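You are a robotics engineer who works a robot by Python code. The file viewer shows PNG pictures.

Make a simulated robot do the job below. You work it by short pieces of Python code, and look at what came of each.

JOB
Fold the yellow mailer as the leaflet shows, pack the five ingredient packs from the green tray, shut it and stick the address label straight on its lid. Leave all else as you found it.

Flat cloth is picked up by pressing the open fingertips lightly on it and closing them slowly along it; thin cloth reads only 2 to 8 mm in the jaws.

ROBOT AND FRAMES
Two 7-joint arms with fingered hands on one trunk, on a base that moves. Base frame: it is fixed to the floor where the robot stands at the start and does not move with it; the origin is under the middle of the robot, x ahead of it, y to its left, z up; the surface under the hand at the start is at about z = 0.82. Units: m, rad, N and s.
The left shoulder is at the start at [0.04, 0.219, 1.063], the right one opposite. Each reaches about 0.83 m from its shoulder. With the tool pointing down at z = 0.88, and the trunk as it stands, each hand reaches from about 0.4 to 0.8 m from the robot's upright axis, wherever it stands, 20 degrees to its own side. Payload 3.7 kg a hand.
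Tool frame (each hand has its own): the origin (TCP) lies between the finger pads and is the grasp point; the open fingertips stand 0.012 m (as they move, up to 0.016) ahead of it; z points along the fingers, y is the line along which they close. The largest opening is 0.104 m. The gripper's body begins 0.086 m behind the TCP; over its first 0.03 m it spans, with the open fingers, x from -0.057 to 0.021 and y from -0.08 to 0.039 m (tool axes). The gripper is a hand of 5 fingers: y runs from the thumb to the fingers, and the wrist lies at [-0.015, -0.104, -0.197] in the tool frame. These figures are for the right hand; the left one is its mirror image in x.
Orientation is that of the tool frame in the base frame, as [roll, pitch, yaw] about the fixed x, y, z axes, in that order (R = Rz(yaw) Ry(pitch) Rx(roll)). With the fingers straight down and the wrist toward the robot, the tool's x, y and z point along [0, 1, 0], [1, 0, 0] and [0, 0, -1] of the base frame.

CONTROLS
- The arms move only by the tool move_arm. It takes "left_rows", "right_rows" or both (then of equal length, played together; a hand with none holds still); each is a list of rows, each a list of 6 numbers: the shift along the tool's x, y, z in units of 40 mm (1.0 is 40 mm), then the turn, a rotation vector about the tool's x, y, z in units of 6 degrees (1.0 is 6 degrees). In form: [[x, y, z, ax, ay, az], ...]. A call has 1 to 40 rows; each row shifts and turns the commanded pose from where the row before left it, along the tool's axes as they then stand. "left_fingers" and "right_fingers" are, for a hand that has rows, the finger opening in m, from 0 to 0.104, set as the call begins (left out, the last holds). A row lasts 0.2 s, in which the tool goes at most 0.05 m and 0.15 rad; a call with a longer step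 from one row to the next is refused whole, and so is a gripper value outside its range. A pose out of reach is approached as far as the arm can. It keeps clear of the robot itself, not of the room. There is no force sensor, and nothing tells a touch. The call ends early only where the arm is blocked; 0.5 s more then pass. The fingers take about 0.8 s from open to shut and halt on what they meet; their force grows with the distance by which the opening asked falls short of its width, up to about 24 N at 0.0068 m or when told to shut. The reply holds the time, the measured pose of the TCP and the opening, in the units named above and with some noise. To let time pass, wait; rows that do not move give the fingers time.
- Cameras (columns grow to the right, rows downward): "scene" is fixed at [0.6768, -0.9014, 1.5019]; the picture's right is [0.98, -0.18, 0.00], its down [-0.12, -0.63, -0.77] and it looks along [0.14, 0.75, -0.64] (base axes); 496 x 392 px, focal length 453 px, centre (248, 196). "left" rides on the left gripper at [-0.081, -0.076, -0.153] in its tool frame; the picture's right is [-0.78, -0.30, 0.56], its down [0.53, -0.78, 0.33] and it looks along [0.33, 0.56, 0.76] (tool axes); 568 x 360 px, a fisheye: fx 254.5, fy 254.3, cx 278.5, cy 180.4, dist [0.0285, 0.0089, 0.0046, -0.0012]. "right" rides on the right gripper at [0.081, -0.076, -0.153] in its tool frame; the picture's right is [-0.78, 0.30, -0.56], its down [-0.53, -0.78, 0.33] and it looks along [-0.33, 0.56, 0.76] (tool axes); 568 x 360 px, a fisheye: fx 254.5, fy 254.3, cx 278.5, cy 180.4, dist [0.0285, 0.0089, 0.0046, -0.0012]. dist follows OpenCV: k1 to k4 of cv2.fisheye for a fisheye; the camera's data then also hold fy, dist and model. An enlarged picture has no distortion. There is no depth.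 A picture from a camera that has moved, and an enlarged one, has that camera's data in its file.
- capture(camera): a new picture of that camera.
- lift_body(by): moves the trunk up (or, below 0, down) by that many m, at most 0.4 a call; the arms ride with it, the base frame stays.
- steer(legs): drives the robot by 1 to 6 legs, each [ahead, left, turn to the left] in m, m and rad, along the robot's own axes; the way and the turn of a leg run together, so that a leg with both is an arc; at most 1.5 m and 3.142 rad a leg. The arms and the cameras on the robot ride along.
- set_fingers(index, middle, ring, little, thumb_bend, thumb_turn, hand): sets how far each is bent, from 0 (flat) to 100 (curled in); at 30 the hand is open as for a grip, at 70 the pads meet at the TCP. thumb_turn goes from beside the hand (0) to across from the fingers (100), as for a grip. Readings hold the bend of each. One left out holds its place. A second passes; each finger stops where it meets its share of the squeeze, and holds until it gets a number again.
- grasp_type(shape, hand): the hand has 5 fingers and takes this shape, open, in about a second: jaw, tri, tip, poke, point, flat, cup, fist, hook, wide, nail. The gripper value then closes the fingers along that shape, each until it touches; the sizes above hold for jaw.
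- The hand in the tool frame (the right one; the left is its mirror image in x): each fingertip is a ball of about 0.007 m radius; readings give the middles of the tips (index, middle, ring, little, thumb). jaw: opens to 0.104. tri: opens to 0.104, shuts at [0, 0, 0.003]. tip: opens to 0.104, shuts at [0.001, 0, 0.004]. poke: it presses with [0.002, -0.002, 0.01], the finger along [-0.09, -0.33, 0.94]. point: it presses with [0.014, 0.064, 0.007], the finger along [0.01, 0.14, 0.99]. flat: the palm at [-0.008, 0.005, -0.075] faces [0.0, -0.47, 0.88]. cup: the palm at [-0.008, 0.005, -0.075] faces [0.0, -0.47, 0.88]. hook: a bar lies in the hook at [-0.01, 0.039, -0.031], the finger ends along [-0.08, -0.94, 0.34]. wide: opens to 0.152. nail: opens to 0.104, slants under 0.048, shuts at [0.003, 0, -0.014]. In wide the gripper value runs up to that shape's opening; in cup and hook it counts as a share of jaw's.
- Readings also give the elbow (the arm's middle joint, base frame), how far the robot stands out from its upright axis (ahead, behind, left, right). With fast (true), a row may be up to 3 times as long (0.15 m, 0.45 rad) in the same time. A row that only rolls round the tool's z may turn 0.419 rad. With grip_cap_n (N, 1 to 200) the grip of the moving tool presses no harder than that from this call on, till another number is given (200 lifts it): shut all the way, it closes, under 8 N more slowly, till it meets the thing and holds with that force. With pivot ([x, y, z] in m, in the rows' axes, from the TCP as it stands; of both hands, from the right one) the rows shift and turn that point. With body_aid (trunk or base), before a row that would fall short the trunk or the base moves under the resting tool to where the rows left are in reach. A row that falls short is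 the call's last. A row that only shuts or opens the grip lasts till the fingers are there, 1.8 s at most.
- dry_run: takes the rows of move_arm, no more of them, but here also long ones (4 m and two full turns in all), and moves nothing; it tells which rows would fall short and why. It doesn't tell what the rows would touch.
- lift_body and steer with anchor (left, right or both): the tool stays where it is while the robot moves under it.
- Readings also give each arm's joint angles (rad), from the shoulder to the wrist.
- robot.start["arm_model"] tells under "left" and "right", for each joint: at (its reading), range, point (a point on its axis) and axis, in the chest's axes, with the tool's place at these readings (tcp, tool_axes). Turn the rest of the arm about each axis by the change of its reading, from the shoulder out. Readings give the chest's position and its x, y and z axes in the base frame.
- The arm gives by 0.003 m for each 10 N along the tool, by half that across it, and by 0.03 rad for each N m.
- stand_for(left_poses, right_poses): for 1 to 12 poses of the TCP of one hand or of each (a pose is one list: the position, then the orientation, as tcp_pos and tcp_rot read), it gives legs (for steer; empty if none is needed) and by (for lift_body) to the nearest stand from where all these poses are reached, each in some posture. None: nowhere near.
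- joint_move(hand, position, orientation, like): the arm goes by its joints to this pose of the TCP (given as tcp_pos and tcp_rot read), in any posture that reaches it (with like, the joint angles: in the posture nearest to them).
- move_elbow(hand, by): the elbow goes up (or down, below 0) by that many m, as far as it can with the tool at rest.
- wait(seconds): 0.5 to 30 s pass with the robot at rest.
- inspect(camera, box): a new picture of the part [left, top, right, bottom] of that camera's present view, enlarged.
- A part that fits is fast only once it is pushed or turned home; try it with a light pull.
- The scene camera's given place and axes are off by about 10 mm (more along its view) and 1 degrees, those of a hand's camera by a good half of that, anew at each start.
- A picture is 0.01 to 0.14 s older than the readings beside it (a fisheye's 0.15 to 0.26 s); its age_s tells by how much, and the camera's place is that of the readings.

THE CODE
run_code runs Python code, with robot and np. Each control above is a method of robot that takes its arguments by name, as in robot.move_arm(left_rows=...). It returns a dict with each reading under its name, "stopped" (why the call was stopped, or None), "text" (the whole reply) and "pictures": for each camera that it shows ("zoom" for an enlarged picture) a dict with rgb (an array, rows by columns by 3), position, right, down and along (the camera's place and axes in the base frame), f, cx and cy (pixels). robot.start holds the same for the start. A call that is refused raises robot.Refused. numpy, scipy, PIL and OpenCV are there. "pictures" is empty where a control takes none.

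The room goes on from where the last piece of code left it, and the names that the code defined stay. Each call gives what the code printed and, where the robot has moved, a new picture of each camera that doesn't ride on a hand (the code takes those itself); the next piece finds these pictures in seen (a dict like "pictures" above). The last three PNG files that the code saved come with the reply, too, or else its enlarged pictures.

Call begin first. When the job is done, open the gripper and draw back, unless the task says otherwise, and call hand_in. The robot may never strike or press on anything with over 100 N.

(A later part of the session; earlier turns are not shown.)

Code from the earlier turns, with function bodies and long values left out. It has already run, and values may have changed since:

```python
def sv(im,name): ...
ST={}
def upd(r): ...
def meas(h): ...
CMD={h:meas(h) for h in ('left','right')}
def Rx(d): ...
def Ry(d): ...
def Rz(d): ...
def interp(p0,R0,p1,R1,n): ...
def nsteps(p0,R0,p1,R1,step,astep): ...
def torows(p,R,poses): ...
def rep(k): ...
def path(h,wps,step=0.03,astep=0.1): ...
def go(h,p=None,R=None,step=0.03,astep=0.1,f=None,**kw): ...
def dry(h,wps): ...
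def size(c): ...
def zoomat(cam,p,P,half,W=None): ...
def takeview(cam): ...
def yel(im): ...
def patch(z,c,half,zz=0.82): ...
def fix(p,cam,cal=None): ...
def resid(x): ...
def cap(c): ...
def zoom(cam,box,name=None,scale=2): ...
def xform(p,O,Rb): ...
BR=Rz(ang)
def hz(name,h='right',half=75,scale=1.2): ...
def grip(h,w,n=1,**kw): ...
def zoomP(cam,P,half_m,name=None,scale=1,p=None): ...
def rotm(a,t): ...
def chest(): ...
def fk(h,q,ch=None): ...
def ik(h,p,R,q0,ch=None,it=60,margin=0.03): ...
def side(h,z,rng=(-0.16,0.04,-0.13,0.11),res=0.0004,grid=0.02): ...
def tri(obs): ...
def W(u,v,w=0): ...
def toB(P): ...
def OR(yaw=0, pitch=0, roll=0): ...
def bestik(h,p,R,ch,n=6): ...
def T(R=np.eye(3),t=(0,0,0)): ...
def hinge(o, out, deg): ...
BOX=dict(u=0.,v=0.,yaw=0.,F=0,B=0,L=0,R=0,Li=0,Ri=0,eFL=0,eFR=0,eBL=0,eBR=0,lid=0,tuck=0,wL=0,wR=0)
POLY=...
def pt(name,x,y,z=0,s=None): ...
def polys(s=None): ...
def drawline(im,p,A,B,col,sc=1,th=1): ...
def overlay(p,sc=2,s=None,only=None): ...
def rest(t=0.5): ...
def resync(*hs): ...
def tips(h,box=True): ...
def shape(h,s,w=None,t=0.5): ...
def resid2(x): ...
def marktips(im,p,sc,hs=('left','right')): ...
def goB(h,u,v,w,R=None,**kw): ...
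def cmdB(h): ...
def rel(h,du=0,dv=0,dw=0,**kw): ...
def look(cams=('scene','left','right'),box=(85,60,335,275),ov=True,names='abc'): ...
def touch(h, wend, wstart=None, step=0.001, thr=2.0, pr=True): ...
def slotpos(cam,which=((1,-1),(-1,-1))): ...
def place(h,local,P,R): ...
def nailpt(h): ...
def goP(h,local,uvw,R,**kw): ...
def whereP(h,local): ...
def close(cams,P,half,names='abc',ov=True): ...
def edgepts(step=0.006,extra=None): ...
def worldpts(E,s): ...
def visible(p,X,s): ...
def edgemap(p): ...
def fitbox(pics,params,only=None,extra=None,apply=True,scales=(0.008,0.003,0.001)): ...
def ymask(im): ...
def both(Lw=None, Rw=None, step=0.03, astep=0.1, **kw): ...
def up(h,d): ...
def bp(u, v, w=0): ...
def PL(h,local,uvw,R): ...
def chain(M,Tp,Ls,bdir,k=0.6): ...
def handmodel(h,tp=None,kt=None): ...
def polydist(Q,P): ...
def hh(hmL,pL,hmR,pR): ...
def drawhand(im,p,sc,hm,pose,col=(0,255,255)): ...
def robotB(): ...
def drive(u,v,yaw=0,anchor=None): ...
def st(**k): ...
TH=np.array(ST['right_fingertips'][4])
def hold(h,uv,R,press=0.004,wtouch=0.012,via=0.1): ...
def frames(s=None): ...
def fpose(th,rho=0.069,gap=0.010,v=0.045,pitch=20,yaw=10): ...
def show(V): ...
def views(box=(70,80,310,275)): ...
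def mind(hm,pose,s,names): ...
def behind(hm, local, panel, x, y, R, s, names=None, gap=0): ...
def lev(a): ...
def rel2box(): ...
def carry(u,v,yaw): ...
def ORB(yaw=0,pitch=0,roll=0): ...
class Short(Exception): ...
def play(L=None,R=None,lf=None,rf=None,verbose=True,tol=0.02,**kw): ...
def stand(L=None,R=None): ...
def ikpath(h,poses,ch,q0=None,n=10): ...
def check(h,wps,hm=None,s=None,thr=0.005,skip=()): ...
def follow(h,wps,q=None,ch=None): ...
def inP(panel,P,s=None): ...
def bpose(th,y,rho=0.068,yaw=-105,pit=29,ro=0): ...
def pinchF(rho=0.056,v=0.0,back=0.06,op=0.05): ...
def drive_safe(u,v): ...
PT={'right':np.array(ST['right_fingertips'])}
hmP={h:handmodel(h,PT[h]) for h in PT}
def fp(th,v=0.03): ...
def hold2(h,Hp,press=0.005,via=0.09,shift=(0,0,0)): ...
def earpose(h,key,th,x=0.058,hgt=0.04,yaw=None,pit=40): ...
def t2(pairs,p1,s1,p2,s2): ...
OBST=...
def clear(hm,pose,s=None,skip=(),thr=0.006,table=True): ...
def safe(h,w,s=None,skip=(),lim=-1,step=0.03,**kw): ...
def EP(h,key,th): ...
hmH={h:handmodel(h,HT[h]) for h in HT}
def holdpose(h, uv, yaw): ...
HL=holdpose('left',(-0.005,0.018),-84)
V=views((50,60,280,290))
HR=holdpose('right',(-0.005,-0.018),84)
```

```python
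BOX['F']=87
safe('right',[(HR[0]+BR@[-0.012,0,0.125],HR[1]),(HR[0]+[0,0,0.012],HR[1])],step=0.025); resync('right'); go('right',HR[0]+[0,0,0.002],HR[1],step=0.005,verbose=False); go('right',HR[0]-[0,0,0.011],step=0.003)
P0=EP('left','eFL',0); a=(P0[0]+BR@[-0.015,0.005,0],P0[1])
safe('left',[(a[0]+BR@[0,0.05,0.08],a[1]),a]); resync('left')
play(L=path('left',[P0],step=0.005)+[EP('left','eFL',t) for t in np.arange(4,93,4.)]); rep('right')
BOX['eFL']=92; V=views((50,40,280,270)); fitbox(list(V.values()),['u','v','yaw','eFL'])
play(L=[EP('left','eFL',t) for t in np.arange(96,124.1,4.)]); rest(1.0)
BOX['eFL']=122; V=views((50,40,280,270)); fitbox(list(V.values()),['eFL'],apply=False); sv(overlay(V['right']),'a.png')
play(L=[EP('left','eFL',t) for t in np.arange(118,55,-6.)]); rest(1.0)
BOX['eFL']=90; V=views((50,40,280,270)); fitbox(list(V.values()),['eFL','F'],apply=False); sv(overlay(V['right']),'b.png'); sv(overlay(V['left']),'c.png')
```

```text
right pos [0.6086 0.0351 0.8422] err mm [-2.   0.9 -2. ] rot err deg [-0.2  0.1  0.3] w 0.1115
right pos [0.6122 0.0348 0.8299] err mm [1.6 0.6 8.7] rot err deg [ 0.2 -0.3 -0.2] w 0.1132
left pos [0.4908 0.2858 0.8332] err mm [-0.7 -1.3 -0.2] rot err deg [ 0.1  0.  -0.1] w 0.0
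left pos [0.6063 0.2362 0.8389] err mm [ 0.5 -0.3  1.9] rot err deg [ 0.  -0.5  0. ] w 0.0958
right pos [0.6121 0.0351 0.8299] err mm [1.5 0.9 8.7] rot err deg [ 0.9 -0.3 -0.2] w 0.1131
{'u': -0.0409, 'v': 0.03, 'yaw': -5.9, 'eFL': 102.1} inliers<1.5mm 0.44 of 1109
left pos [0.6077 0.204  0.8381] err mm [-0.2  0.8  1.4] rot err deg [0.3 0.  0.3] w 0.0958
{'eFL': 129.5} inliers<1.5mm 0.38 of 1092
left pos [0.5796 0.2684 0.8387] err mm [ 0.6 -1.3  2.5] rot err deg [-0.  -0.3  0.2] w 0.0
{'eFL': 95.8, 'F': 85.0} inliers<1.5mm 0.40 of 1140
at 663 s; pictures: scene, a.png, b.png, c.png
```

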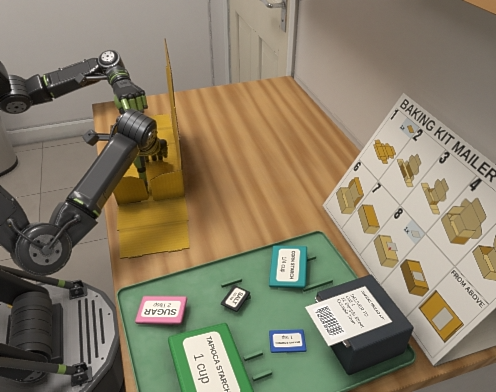

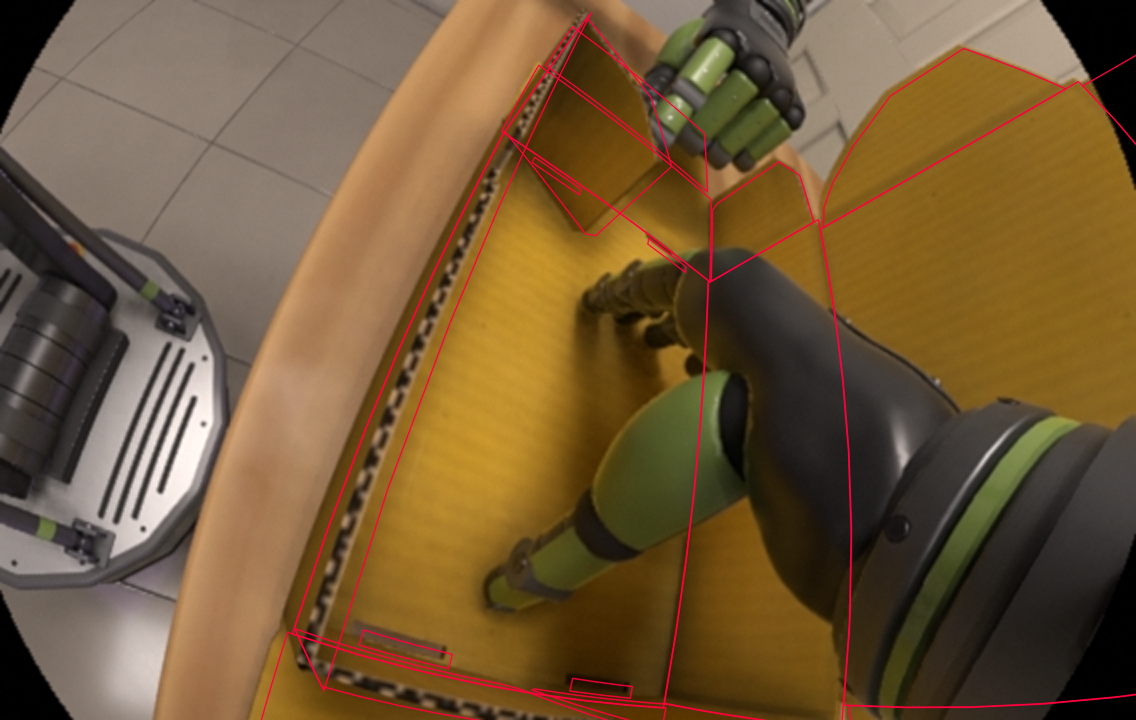

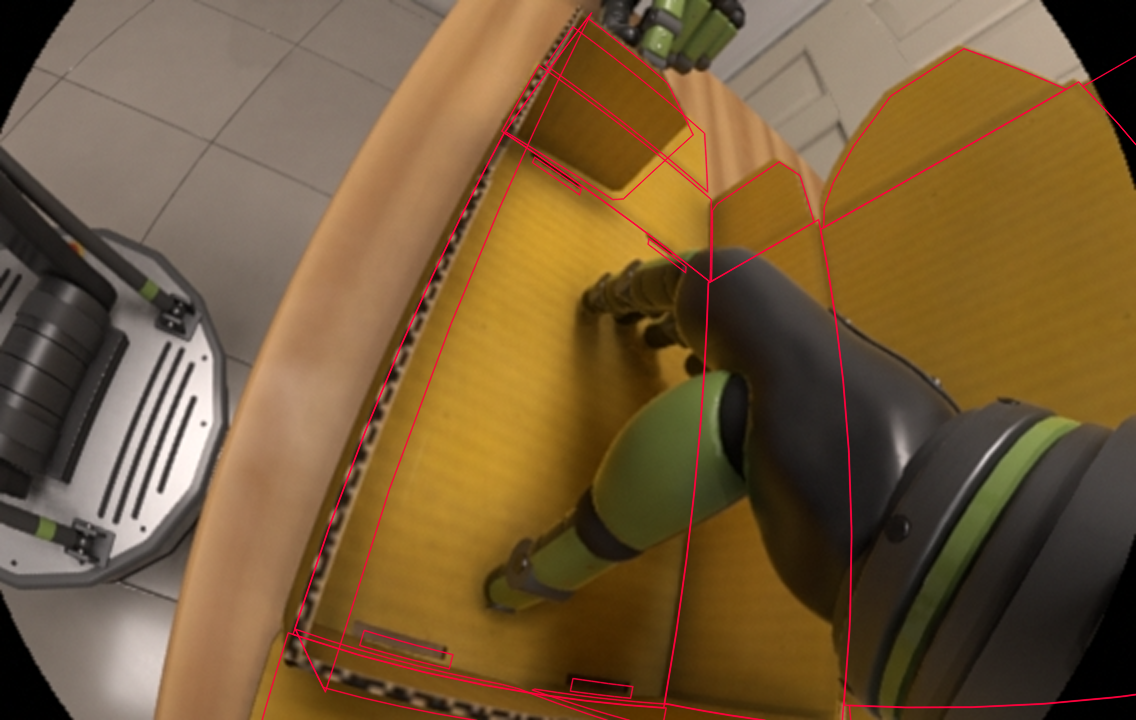

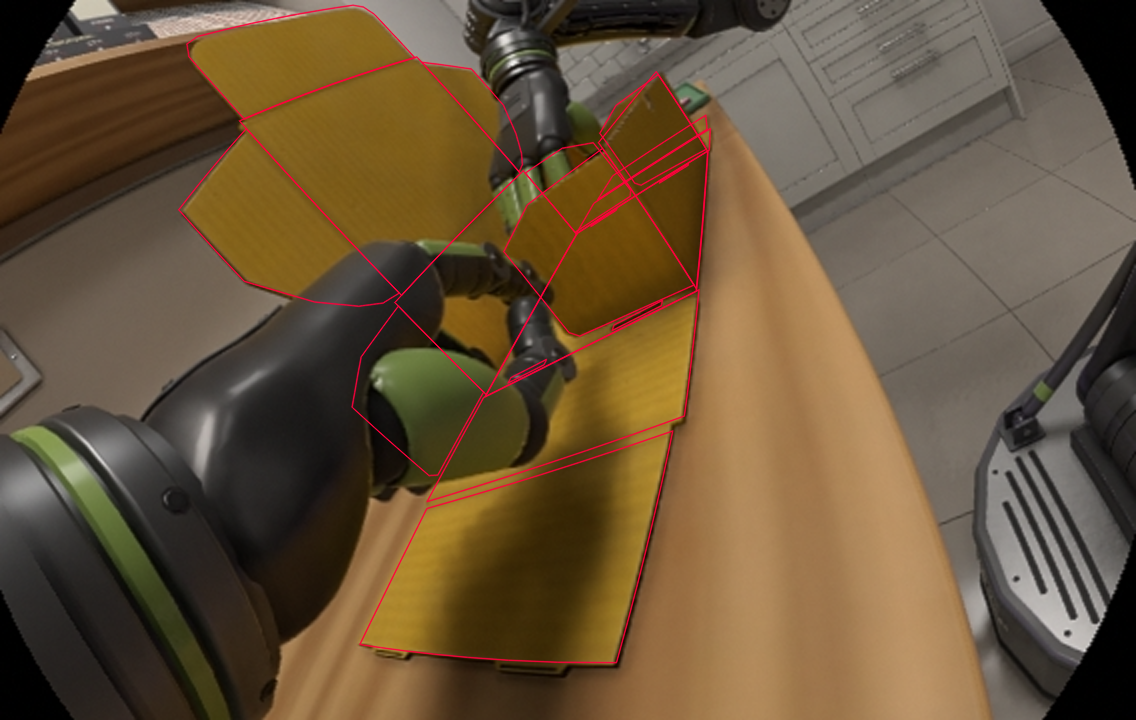

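```python
BOX['F']=85.5
P0=EP('left','eBL',0); a=(P0[0]+BR@[0.010,0,0],P0[1]); a0=(a[0]+BR@[-0.002,0.034,0.012],a[1])
safe('left',[(CMD['left'][0]+BR@[0,0.06,0.02],CMD['left'][1]),a0,a]); resync('left')
play(L=path('left',[P0],step=0.005)+[EP('left','eBL',t) for t in np.arange(4,93,4.)]); rep('right')
BOX['eBL']=92; V=views((50,40,280,270)); fitbox(list(V.values()),['u','v','yaw','eBL'])
print(hh(handmodel('left'),EP('left','eBL',124),handmodel('right'),meas('right')))
play(L=[EP('left','eBL',t) for t in np.arange(96,124.1,4.)]); rest(1.0)
BOX['eBL']=122; V=views((50,40,280,270)); fitbox(list(V.values()),['eBL'],apply=False); sv(overlay(V['right']),'a.png')
play(L=[EP('left','eBL',t) for t in np.arange(118,55,-6.)]); rest(1.0)
BOX['eBL']=90; V=views((50,40,280,270)); fitbox(list(V.values()),['eBL','B'],apply=False); sv(overlay(V['right']),'b.png'); sv(overlay(V['left']),'c.png')
```

```text
left pos [0.7166 0.2923 0.8368] err mm [0.4 0.9 2.9] rot err deg [ 0.2 -0.   0.2] w 0.0
left pos [0.6384 0.2396 0.8347] err mm [-0.2  1.   0.6] rot err deg [-0.2 -0.1 -0.4] w 0.0961
right pos [0.6123 0.0351 0.8298] err mm [1.7 0.9 8.6] rot err deg [ 0.9 -0.3 -0.2] w 0.1136
{'u': -0.0413, 'v': 0.0289, 'yaw': -6.0, 'eBL': 93.7} inliers<1.5mm 0.31 of 1024
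(32, 'index3', 'middle2')
left pos [0.6452 0.2055 0.835 ] err mm [-0.7  0.3  0.9] rot err deg [-0.1 -0.1 -0.2] w 0.0961
{'eBL': 128.3} inliers<1.5mm 0.34 of 1014
left pos [0.6531 0.2697 0.8351] err mm [2.4 0.7 1. ] rot err deg [-0.3 -0.1 -0.2] w 0.0959
{'eBL': 119.1, 'B': 90.0} inliers<1.5mm 0.41 of 1032
at 679 s; pictures: scene, a.png, b.png, c.png
```

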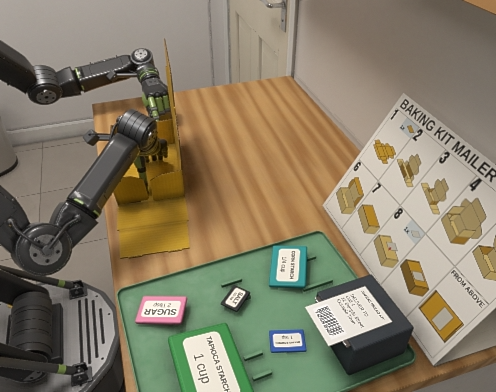

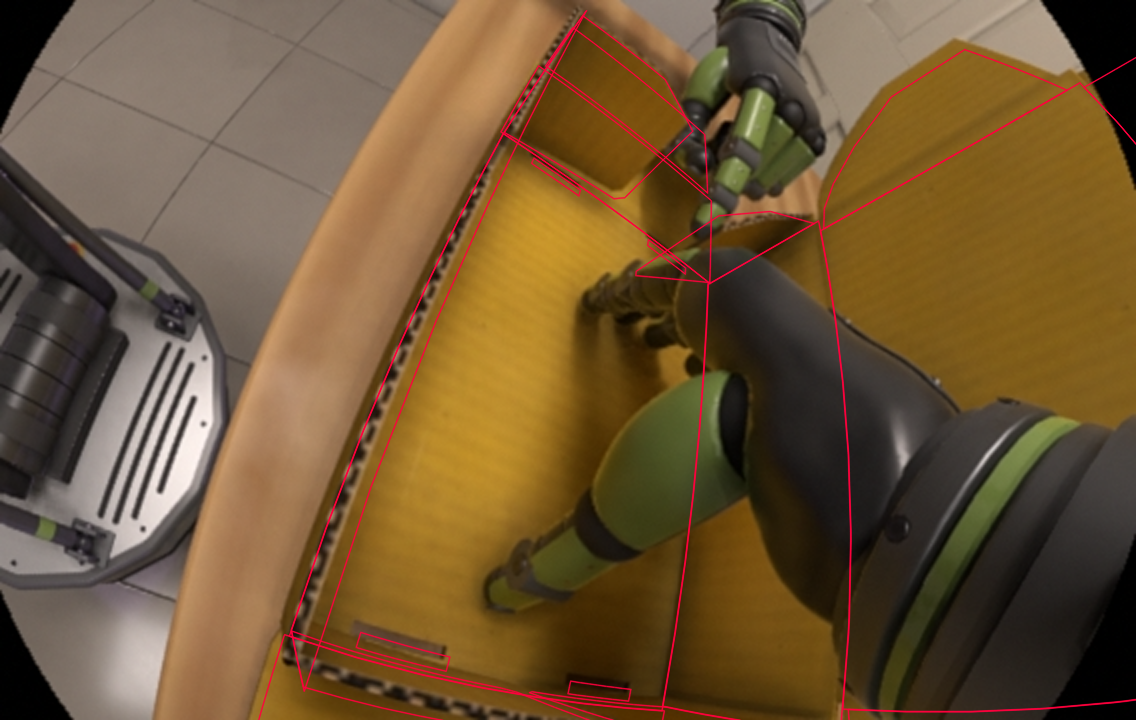

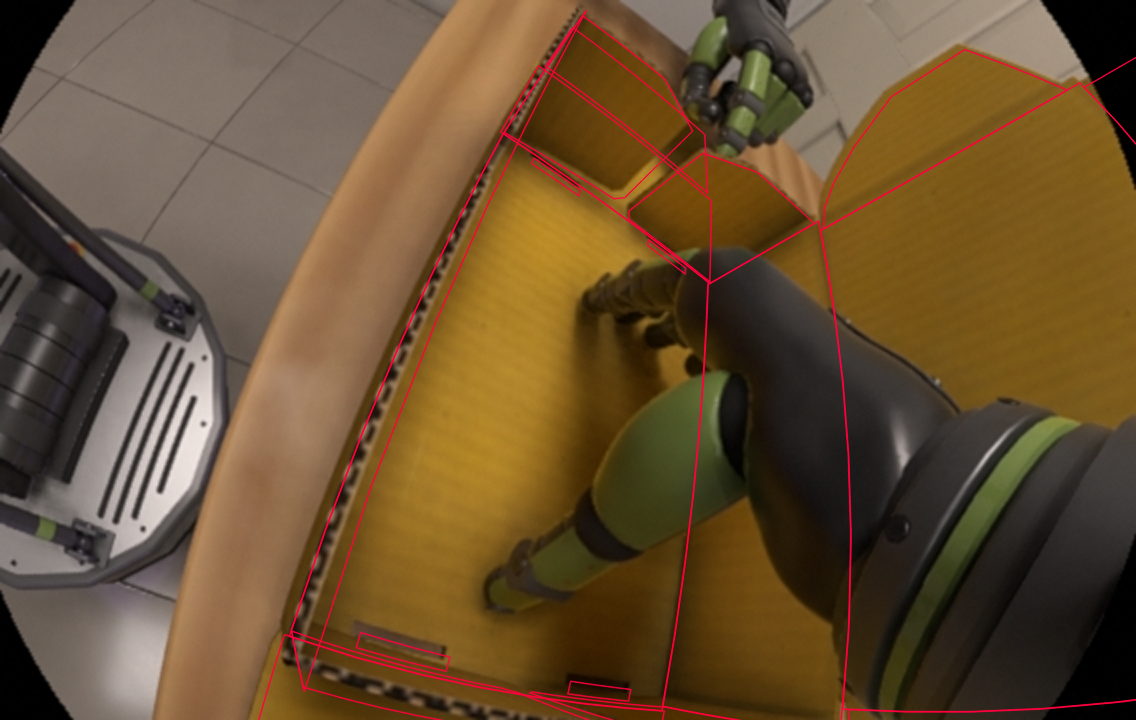

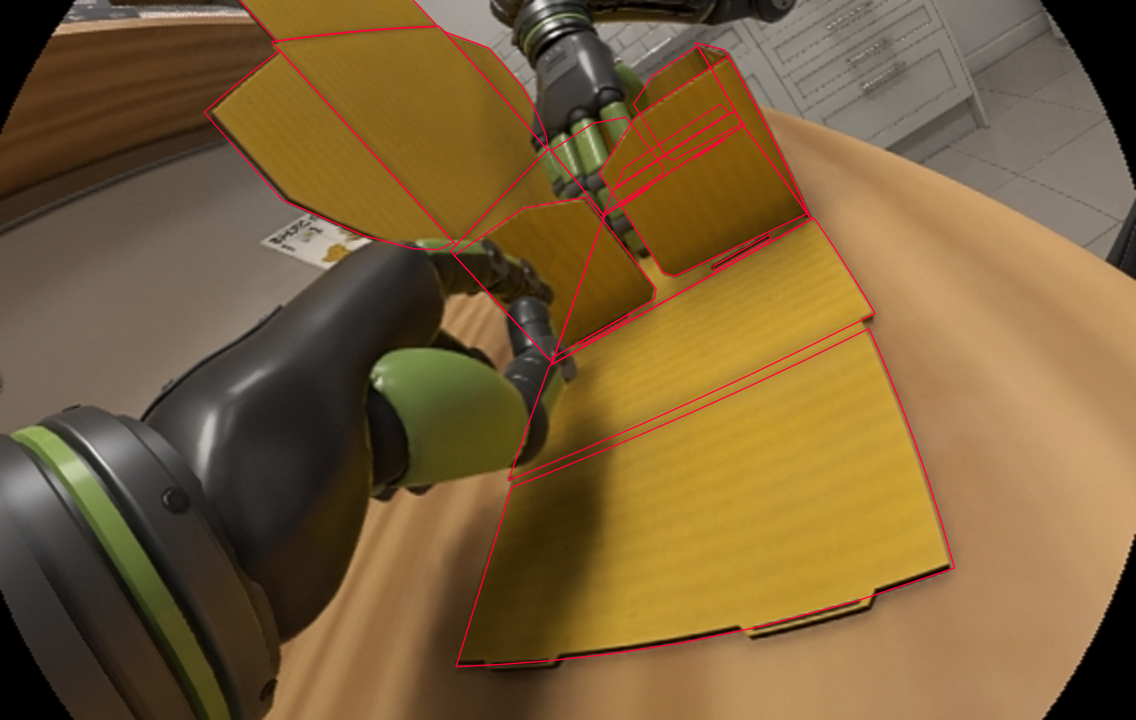

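```python
import inspect as _i
print(BOX)
print(POLY.keys())
print(robotB())
rep('left');rep('right')
look()
```

```text
{'u': np.float64(-0.04126512979156036), 'v': np.float64(0.028884275466095403), 'yaw': np.float64(-6.000233967305803), 'F': 85.5, 'B': np.float64(89.82147413818936), 'L': 0, 'R': 0, 'Li': 0, 'Ri': 0, 'eFL': 90, 'eFR': 90, 'eBL': 90, 'eBR': 90, 'lid': 0, 'tuck': 0, 'wL': 0, 'wR': 0, 'tilt': 0, 'w': 0, 'roll': 0}
dict_keys(['base', 'F', 'B', 'lid', 'tuck', 'eBL', 'eBR', 'eFL', 'eFR', 'wL', 'wR', 'L', 'Li', 'R', 'Ri'])
[-0.4695  0.0466]
left pos [0.653  0.2695 0.8352] err mm [2.3 0.5 1.1] rot err deg [-0.2 -0.  -0.2] w 0.0959
right pos [0.6123 0.0351 0.8298] err mm [1.7 0.9 8.6] rot err deg [ 0.9 -0.3 -0.2] w 0.1136
at 679 s; pictures: a.png, b.png, c.png
```

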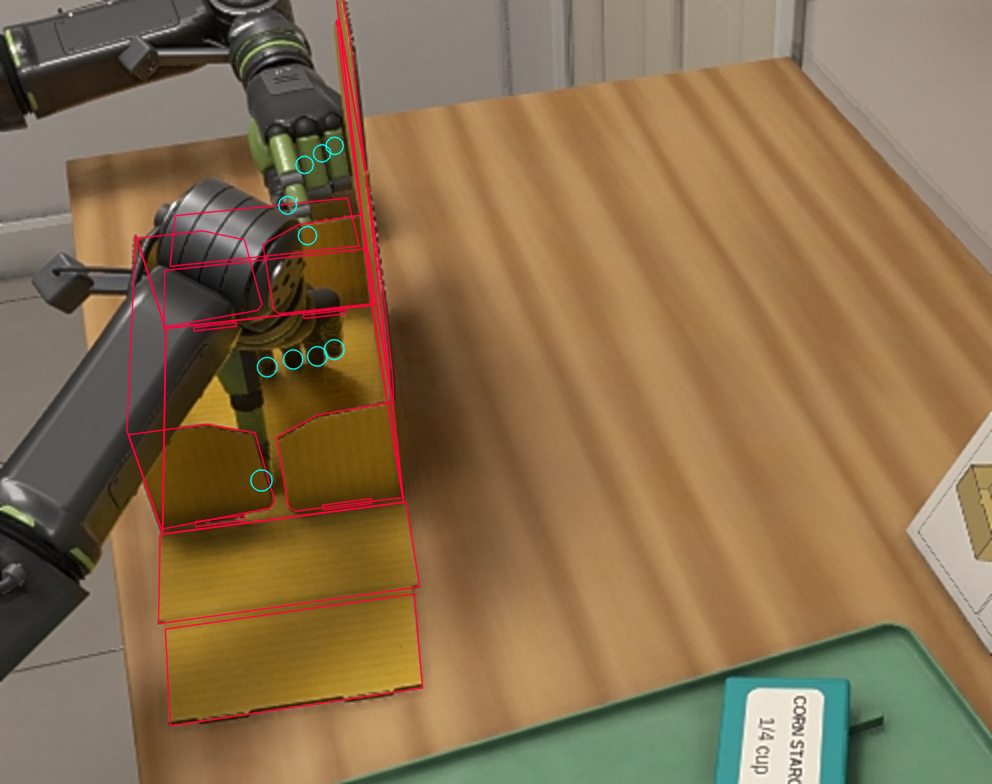

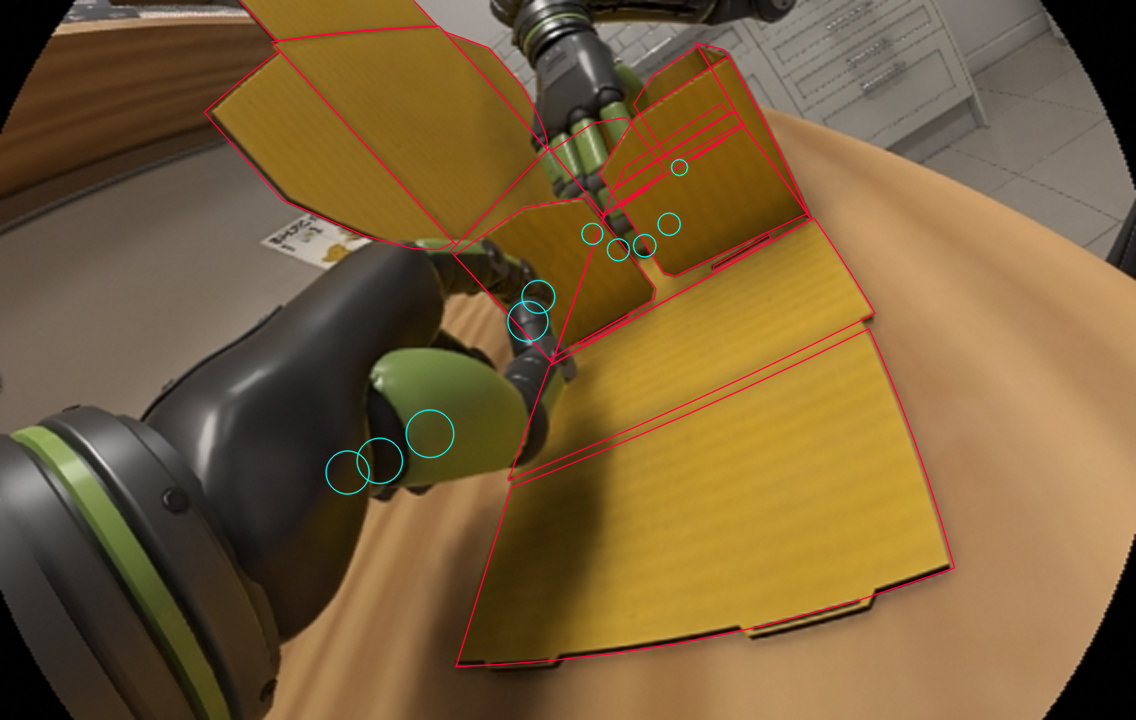

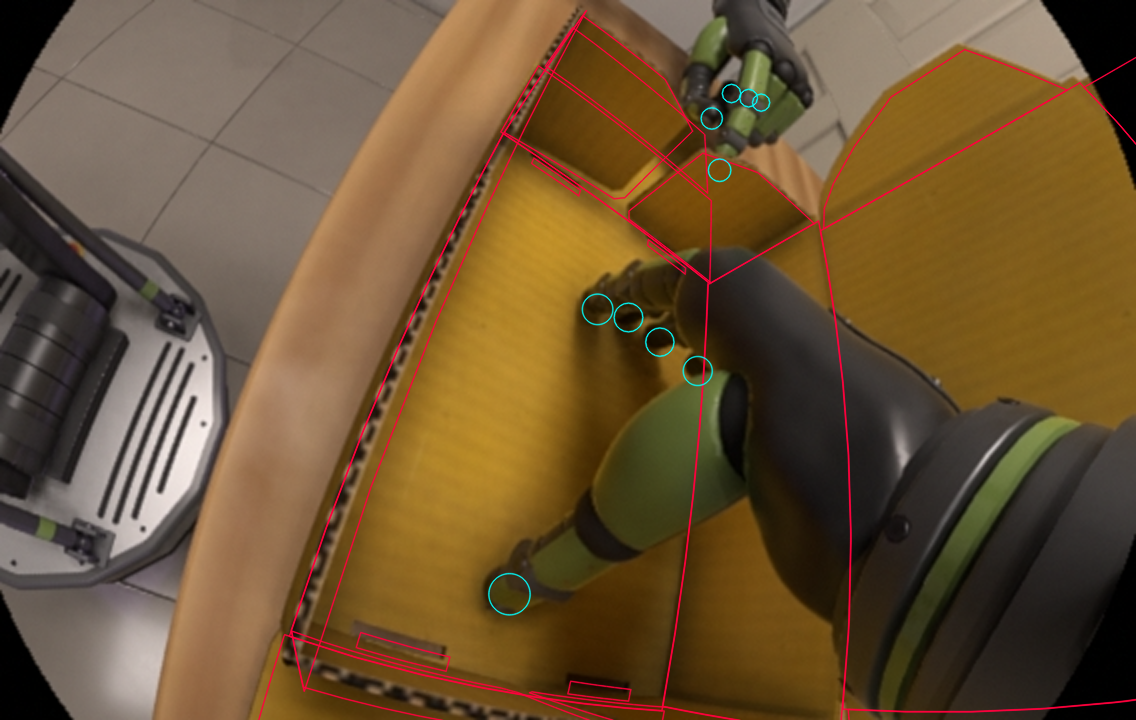

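```python
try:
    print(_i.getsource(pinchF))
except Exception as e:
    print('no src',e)
import dis
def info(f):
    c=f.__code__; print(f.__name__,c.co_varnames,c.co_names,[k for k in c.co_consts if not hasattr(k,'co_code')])
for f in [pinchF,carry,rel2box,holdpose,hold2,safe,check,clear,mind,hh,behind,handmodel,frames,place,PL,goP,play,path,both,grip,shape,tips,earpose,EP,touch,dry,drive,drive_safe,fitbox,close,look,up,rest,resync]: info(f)
for k,v in POLY.items(): print(k,np.round(np.array(v),4).tolist())
print(ST.keys())
print(OBST)
```

```text
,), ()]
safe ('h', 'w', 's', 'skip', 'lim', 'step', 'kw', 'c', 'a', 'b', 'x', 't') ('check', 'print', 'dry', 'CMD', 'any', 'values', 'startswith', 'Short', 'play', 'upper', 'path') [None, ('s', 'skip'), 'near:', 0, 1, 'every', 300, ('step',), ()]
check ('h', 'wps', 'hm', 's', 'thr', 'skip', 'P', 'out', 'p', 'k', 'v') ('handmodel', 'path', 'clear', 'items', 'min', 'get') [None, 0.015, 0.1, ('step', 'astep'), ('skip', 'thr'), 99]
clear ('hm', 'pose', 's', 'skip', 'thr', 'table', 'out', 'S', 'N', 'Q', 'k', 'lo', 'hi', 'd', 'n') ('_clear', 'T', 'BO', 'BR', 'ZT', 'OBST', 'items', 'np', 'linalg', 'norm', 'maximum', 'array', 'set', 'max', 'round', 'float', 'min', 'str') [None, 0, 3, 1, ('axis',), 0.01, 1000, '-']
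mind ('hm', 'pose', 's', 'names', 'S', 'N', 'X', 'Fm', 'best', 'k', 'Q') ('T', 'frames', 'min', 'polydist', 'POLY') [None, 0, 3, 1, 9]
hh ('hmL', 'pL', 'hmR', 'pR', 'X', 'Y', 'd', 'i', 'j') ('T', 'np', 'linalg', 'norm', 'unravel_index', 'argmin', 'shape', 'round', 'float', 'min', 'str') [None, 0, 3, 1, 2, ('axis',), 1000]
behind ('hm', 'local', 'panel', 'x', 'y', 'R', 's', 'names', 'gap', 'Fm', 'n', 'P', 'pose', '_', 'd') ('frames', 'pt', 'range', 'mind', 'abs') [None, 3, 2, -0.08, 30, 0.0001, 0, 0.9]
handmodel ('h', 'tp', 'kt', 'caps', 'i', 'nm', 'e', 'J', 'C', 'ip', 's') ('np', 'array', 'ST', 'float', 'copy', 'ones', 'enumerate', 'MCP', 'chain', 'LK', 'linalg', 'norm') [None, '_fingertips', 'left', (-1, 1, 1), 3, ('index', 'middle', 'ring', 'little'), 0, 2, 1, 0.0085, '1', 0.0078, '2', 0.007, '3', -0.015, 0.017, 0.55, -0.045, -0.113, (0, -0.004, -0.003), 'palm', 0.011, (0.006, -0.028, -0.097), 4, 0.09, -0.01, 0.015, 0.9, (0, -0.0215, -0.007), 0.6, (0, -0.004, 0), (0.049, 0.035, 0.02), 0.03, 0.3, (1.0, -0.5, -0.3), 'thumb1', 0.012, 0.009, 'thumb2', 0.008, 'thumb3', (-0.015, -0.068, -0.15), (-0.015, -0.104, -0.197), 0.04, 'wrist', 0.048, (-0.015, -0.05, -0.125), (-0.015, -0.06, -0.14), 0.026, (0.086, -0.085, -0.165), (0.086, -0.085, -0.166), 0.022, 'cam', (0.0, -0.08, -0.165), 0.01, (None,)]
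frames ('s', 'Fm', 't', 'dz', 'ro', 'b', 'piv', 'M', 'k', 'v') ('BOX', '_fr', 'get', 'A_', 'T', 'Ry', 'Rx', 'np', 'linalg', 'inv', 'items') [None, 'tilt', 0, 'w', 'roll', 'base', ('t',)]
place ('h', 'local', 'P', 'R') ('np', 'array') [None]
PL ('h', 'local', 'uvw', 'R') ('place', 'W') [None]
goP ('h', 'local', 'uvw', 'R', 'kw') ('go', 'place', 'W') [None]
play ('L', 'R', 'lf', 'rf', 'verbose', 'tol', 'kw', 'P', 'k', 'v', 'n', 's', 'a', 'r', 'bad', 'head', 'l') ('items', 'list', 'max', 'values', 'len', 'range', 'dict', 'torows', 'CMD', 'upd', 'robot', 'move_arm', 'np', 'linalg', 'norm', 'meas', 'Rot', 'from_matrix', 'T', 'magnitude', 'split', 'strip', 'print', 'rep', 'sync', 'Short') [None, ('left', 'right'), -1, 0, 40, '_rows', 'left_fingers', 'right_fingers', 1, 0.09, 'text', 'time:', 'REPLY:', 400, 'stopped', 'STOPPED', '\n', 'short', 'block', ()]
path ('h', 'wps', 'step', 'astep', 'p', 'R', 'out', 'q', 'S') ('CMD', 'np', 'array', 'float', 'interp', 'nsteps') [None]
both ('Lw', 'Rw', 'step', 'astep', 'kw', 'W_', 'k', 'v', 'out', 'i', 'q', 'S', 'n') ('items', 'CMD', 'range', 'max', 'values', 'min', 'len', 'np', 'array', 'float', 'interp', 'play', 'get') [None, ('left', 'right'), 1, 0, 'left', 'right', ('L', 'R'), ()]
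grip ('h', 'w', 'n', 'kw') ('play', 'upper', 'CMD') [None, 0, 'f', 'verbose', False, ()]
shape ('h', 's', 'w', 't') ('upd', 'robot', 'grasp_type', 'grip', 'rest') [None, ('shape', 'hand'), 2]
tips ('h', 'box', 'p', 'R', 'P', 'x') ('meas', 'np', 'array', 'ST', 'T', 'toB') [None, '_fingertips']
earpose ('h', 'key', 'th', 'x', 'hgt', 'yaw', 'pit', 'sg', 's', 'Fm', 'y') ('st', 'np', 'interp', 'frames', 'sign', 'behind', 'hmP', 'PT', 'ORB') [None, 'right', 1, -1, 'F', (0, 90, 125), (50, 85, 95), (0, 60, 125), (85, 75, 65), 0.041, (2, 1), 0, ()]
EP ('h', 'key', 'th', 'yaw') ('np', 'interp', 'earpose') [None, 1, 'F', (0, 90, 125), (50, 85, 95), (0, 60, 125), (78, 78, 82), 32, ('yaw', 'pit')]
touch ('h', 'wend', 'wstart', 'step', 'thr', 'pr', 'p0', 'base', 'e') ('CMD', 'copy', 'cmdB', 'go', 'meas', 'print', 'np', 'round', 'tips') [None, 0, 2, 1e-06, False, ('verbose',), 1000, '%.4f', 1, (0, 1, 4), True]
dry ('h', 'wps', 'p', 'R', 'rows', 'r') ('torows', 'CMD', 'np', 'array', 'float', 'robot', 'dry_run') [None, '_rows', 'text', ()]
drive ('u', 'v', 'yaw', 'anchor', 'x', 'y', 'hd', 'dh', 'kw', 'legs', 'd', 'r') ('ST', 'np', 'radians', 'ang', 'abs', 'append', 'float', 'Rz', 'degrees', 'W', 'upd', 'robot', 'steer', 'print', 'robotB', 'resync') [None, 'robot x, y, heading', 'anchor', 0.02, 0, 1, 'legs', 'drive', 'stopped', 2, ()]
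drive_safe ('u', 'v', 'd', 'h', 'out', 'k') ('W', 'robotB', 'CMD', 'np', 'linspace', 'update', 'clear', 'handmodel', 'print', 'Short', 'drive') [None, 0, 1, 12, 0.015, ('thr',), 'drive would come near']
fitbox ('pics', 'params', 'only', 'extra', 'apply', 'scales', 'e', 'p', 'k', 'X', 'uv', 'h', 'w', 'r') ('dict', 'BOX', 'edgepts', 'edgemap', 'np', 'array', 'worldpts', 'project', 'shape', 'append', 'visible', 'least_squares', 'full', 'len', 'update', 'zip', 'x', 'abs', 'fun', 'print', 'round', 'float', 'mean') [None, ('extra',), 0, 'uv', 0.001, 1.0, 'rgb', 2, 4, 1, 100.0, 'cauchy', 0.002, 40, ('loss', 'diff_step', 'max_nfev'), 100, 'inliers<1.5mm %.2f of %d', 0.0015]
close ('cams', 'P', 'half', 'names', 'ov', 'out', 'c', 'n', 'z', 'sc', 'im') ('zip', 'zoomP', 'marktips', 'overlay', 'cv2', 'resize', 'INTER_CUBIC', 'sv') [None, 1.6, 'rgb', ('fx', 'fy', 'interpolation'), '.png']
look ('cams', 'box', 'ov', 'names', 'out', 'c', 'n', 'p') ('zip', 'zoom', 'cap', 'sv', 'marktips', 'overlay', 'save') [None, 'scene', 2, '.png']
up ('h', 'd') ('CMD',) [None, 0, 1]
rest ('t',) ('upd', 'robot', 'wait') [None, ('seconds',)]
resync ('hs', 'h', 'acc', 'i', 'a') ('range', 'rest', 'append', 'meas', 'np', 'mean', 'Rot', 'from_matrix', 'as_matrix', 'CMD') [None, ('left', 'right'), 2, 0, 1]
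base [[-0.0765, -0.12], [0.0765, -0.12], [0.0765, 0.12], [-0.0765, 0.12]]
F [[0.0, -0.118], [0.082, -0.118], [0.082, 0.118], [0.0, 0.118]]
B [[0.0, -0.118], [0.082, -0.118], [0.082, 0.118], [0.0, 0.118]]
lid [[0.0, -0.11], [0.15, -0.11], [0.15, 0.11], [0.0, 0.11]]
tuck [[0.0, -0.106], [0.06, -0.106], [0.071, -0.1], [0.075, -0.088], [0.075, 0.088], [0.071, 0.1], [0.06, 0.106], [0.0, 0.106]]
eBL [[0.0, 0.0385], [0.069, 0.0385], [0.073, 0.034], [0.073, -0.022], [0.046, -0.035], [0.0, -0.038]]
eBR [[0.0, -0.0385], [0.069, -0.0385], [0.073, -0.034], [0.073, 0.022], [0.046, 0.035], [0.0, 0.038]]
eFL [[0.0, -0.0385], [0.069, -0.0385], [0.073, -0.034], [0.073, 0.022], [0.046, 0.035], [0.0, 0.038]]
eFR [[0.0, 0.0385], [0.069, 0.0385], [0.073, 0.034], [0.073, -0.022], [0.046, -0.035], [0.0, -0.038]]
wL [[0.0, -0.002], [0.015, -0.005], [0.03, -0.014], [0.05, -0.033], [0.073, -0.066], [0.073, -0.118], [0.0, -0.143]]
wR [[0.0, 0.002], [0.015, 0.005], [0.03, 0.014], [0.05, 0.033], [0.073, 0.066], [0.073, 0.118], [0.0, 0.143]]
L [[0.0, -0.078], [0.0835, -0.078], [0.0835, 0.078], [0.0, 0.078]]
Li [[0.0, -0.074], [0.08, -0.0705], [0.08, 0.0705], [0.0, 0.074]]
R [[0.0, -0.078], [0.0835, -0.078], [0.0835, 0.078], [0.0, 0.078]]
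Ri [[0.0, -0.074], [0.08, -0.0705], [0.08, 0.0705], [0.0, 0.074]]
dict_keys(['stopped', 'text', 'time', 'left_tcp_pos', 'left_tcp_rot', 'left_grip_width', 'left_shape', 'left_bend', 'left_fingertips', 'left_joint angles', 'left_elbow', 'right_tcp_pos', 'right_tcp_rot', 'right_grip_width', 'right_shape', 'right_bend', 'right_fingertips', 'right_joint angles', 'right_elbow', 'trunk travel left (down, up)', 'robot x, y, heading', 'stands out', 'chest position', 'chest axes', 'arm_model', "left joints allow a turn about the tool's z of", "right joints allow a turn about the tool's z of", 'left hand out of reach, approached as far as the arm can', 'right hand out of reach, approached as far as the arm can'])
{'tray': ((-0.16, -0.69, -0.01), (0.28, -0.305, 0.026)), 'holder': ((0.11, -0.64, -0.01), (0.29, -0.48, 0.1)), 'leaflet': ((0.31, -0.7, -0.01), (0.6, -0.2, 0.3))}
at 679 s; pictures: none, as the robot has not moved
```

```python
p,R=CMD['left']
dW=lambda du,dv,dw: W(du,dv,dw)-W(0,0,0)
w=[(p+dW(-0.01,0.04,0.02),R),(p+dW(-0.04,0.08,0.16),R)]
print(check('left',w)); 
safe('left',w)
print(tips('right'))
print(hmH[0] if isinstance(hmH,tuple) else type(hmH), TH)
print(np.round(OR(90,0,15),2), np.round(OR(90,0,0),2))
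print(np.round(frames()['L'],3),np.round(frames(st(L=90,Li=180))['Li'],4),np.round(frames(st(L=90,Li=90))['Li'],4), toB(pt('Li',0.05,0,0,st(L=90,Li=180,u=0,v=0,yaw=0))), toB(pt('Li',0.05,0,0.01,st(L=90,Li=180,u=0,v=0,yaw=0))), toB(pt('Li',0.05,0.03,0,st(L=90,Li=90,u=0,v=0,yaw=0))),toB(pt('Ri',0.05,0.03,0,st(R=90,Ri=90,u=0,v=0,yaw=0))))
```

```text
{}
left pos [0.6024 0.3442 0.9964] err mm [0.3 0.2 2.3] rot err deg [-0.  -0.1 -0.2] w 0.0959
[[-0.0408  0.0707  0.0079]
 [-0.0215  0.0762  0.0067]
 [-0.005   0.0678  0.0115]
 [ 0.006   0.0511  0.0258]
 [-0.0615 -0.0562  0.0055]]
<class 'dict'> [ 0.0011 -0.0308 -0.0138]
[[-0.96 -0.11 -0.26]
 [-0.11  0.99 -0.03]
 [ 0.26  0.   -0.97]] [[-0.99 -0.11  0.  ]
 [-0.11  0.99  0.  ]
 [ 0.    0.   -1.  ]]
[[-0.007 -1.     0.     0.615]
 [ 1.    -0.007  0.     0.181]
 [ 0.     0.     1.     0.823]
 [ 0.     0.     0.     1.   ]] [[ 0.     -1.     -0.0067  0.6154]
 [-0.     -0.0067  1.      0.1754]
 [-1.      0.     -0.      0.9063]
 [ 0.      0.      0.      1.    ]] [[ 0.0067 -1.      0.      0.6154]
 [-1.     -0.0067 -0.      0.177 ]
 [-0.      0.     -1.      0.9102]
 [ 0.      0.      0.      1.    ]] [-0.      0.1145  0.0335] [-0.      0.1245  0.0335] [-0.03    0.0661  0.0874] [ 0.03   -0.0661  0.0874]
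at 681 s; pictures: scene
```

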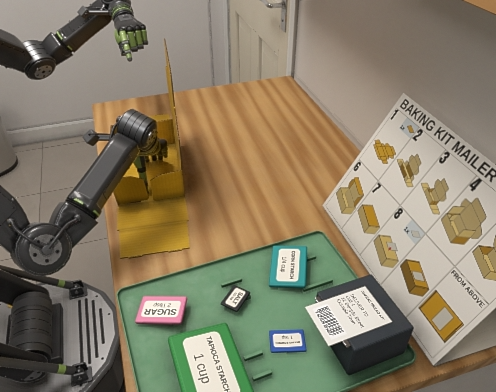

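```python
rel('right',dw=0.03)
shape('right','jaw',0.104,1.0)
Rp=OR(87,0,15)
mid=np.array([0.003,0,0.003])
w=[PL('right',mid,(-0.075,0.032,0.028),Rp)]
print(check('right',w)); print(dry('right',w+[PL('right',mid,(-0.115,0.032,0.028),Rp)]))
safe('right',w)
print(tips('right'))
w=[PL('right',mid,(-0.105,0.034,0.028),Rp)]
print(check('right',w))
play(R=path('right',w,0.01))
look()
```

```text
right pos [0.6096 0.0336 0.8537] err mm [-1.  -0.6  2.5] rot err deg [ 0.3 -0.  -0.3] w 0.1123
{'wrist-lid': -11.4, 'wrist-tuck': -8.3, 'wrist-wR': -10.3}
every row is in reach
right fingertips at the last pose, as now bent (base frame): [[0.536, 0.113, 0.854], [0.552, 0.115, 0.849], [0.57, 0.117, 0.848], [0.589, 0.115, 0.862], [0.549, -0.004, 0.853]]
near: {'wrist-lid': -11.4, 'wrist-tuck': -8.3, 'wrist-wR': -10.3}
every row is in reach
right fingertips at the last pose, as now bent (base frame): [[0.576, 0.117, 0.854], [0.592, 0.119, 0.849], [0.609, 0.121, 0.848], [0.629, 0.119, 0.862], [0.588, 0.001, 0.853]]
Traceback (most recent call last):
  File "code87", line 7, in <module>
    safe('right',w)
    ~~~~^^^^^^^^^^^
  File "code74", line 15, in safe
    if any(v<lim for v in c.values()) or not t.startswith('every'): print(t[:300]); raise Short()
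                                                                                    ^^^^^^^^^^^^^
Short
at 685 s; pictures: scene
```

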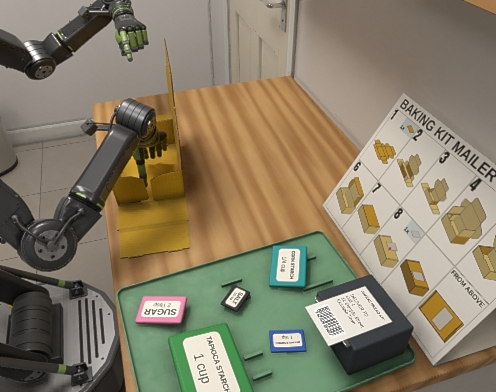

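```python
Rp=OR(87,0,13)
w=[PL('right',mid,(-0.08,0.032,0.028),OR(87,0,4)),PL('right',mid,(-0.102,0.034,0.028),Rp)]
print(check('right',w))
safe('right',w,step=0.01,lim=-3)
print(tips('right'))
look()
```

```text
{}
right pos [0.5587 0.0596 0.8556] err mm [-0.1  0.2  2.6] rot err deg [-0.1  0.  -0. ] w 0.0978
[[-0.1018  0.0923  0.0313]
 [-0.0861  0.0929  0.0266]
 [-0.0684  0.0923  0.0265]
 [-0.0497  0.0893  0.0411]
 [-0.1021 -0.0252  0.0307]]
at 690 s; pictures: scene, a.png, b.png, c.png
```

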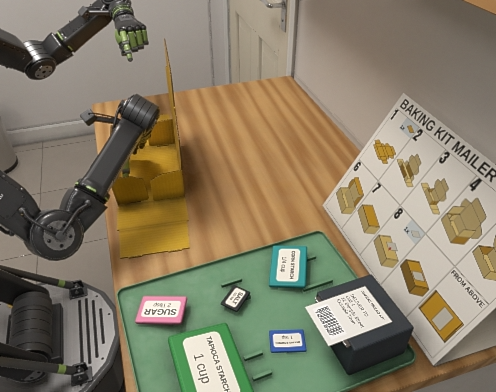

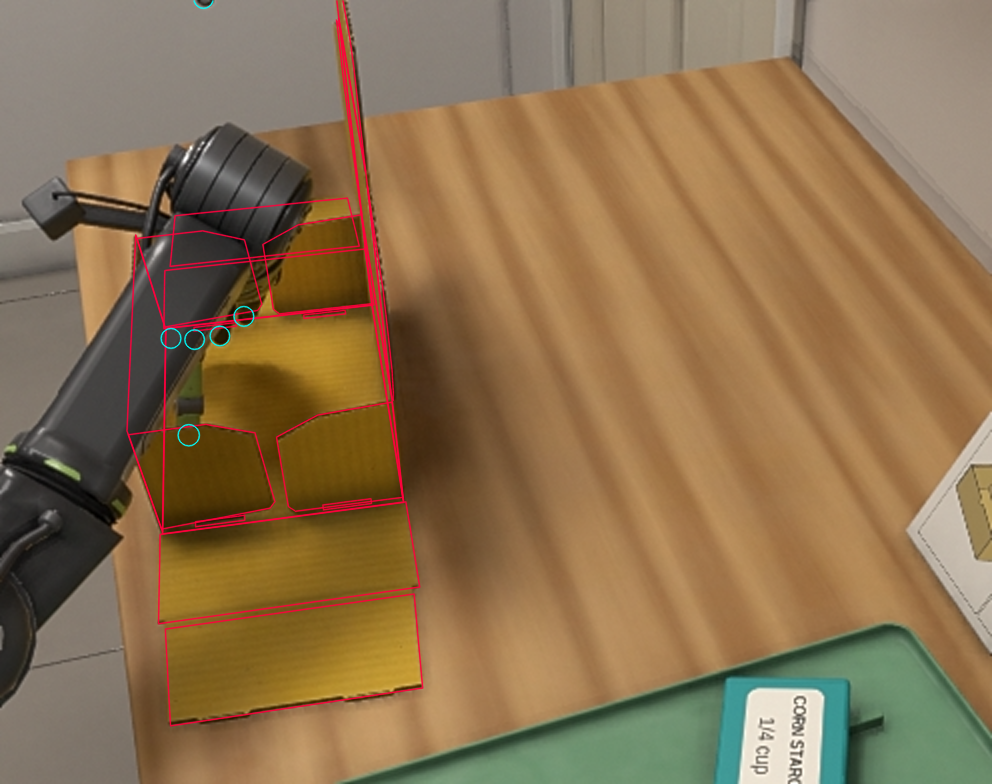

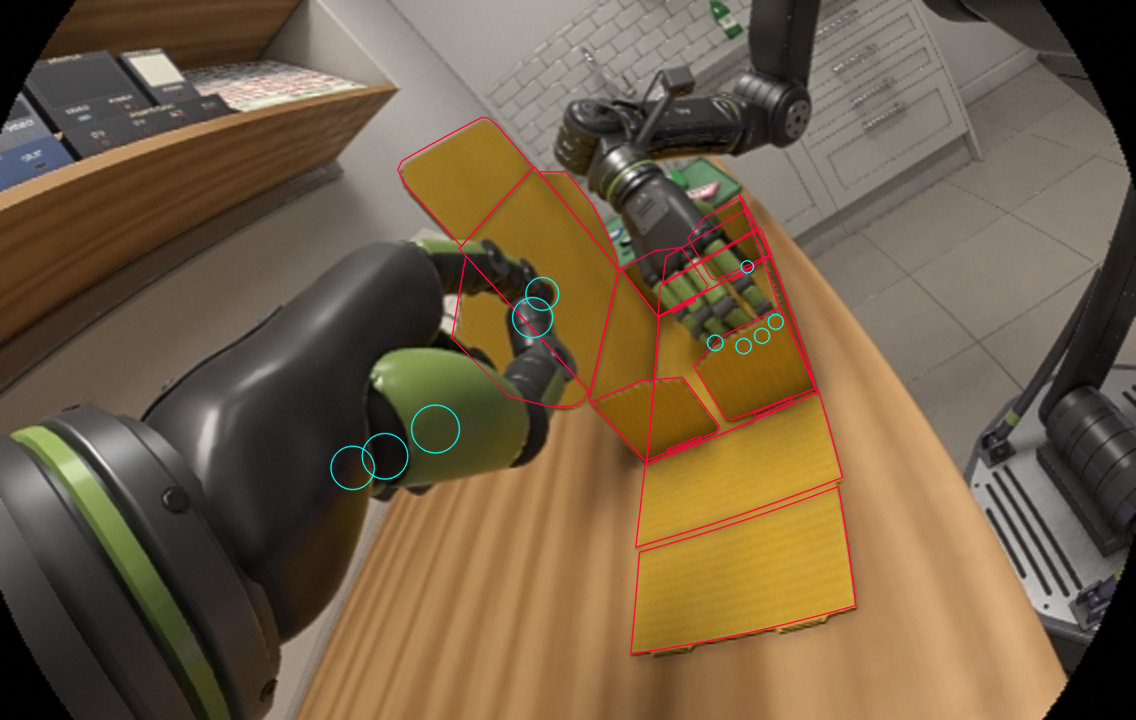

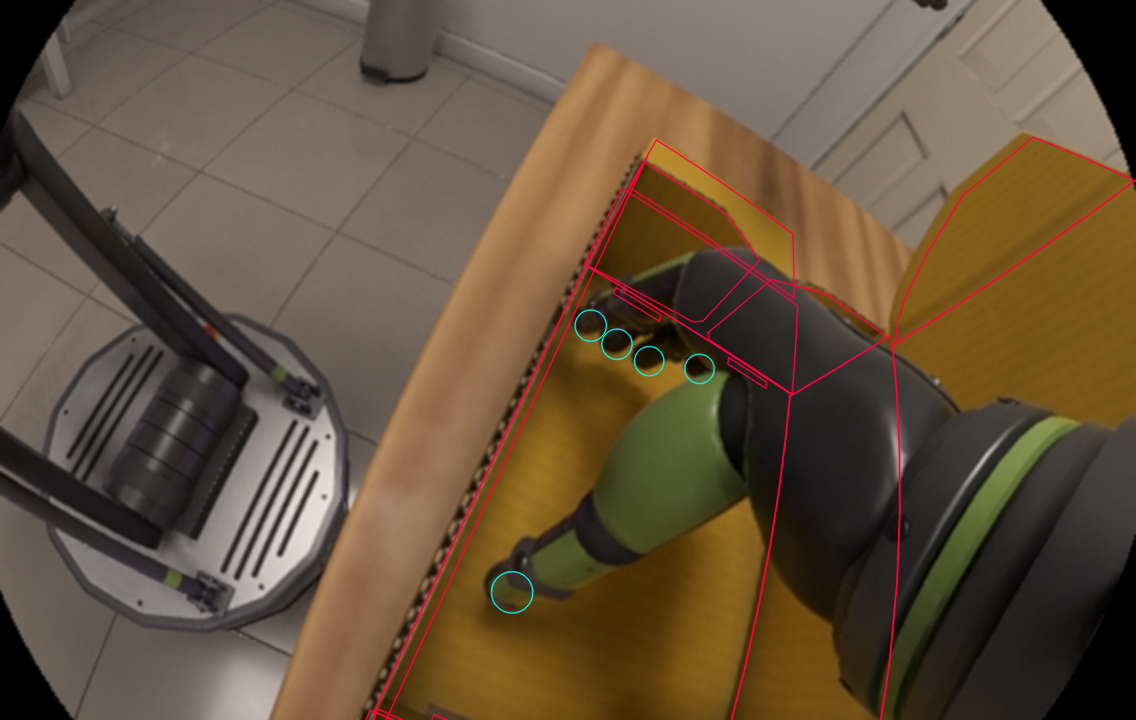

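```python
w=[PL('right',mid,(-0.128,0.034,0.028),Rp)]
print(dry('right',w)[:100])
play(R=path('right',w,0.006))
drive(-0.4695-0.057,0.047)
print(tips('right'))
BOX.update(u=-0.114,yaw=0,v=0.03)
pics=[cap('left'),cap('scene')]
fitbox(pics,['u','v','yaw','F','B'],scales=(0.012,0.004,0.001))
look()
```

```text
every row is in reach
right fingertips at the last pose, as now bent (base frame): [[0.523, 0.114, 0
right pos [0.5321 0.056  0.8553] err mm [-0.9 -0.5  2.3] rot err deg [-0.1 -0.1 -0. ] w 0.0973
drive None [-0.5297  0.041 ] 0.32232274380648995
[[-0.1847  0.0918  0.0312]
 [-0.1689  0.0919  0.0266]
 [-0.1513  0.0913  0.0264]
 [-0.1325  0.0883  0.0411]
 [-0.185  -0.0262  0.0306]]
{'u': -0.1101, 'v': 0.0353, 'yaw': -0.5, 'F': 116.6, 'B': 91.1} inliers<1.5mm 0.31 of 841
at 700 s; pictures: scene, a.png, b.png, c.png
```

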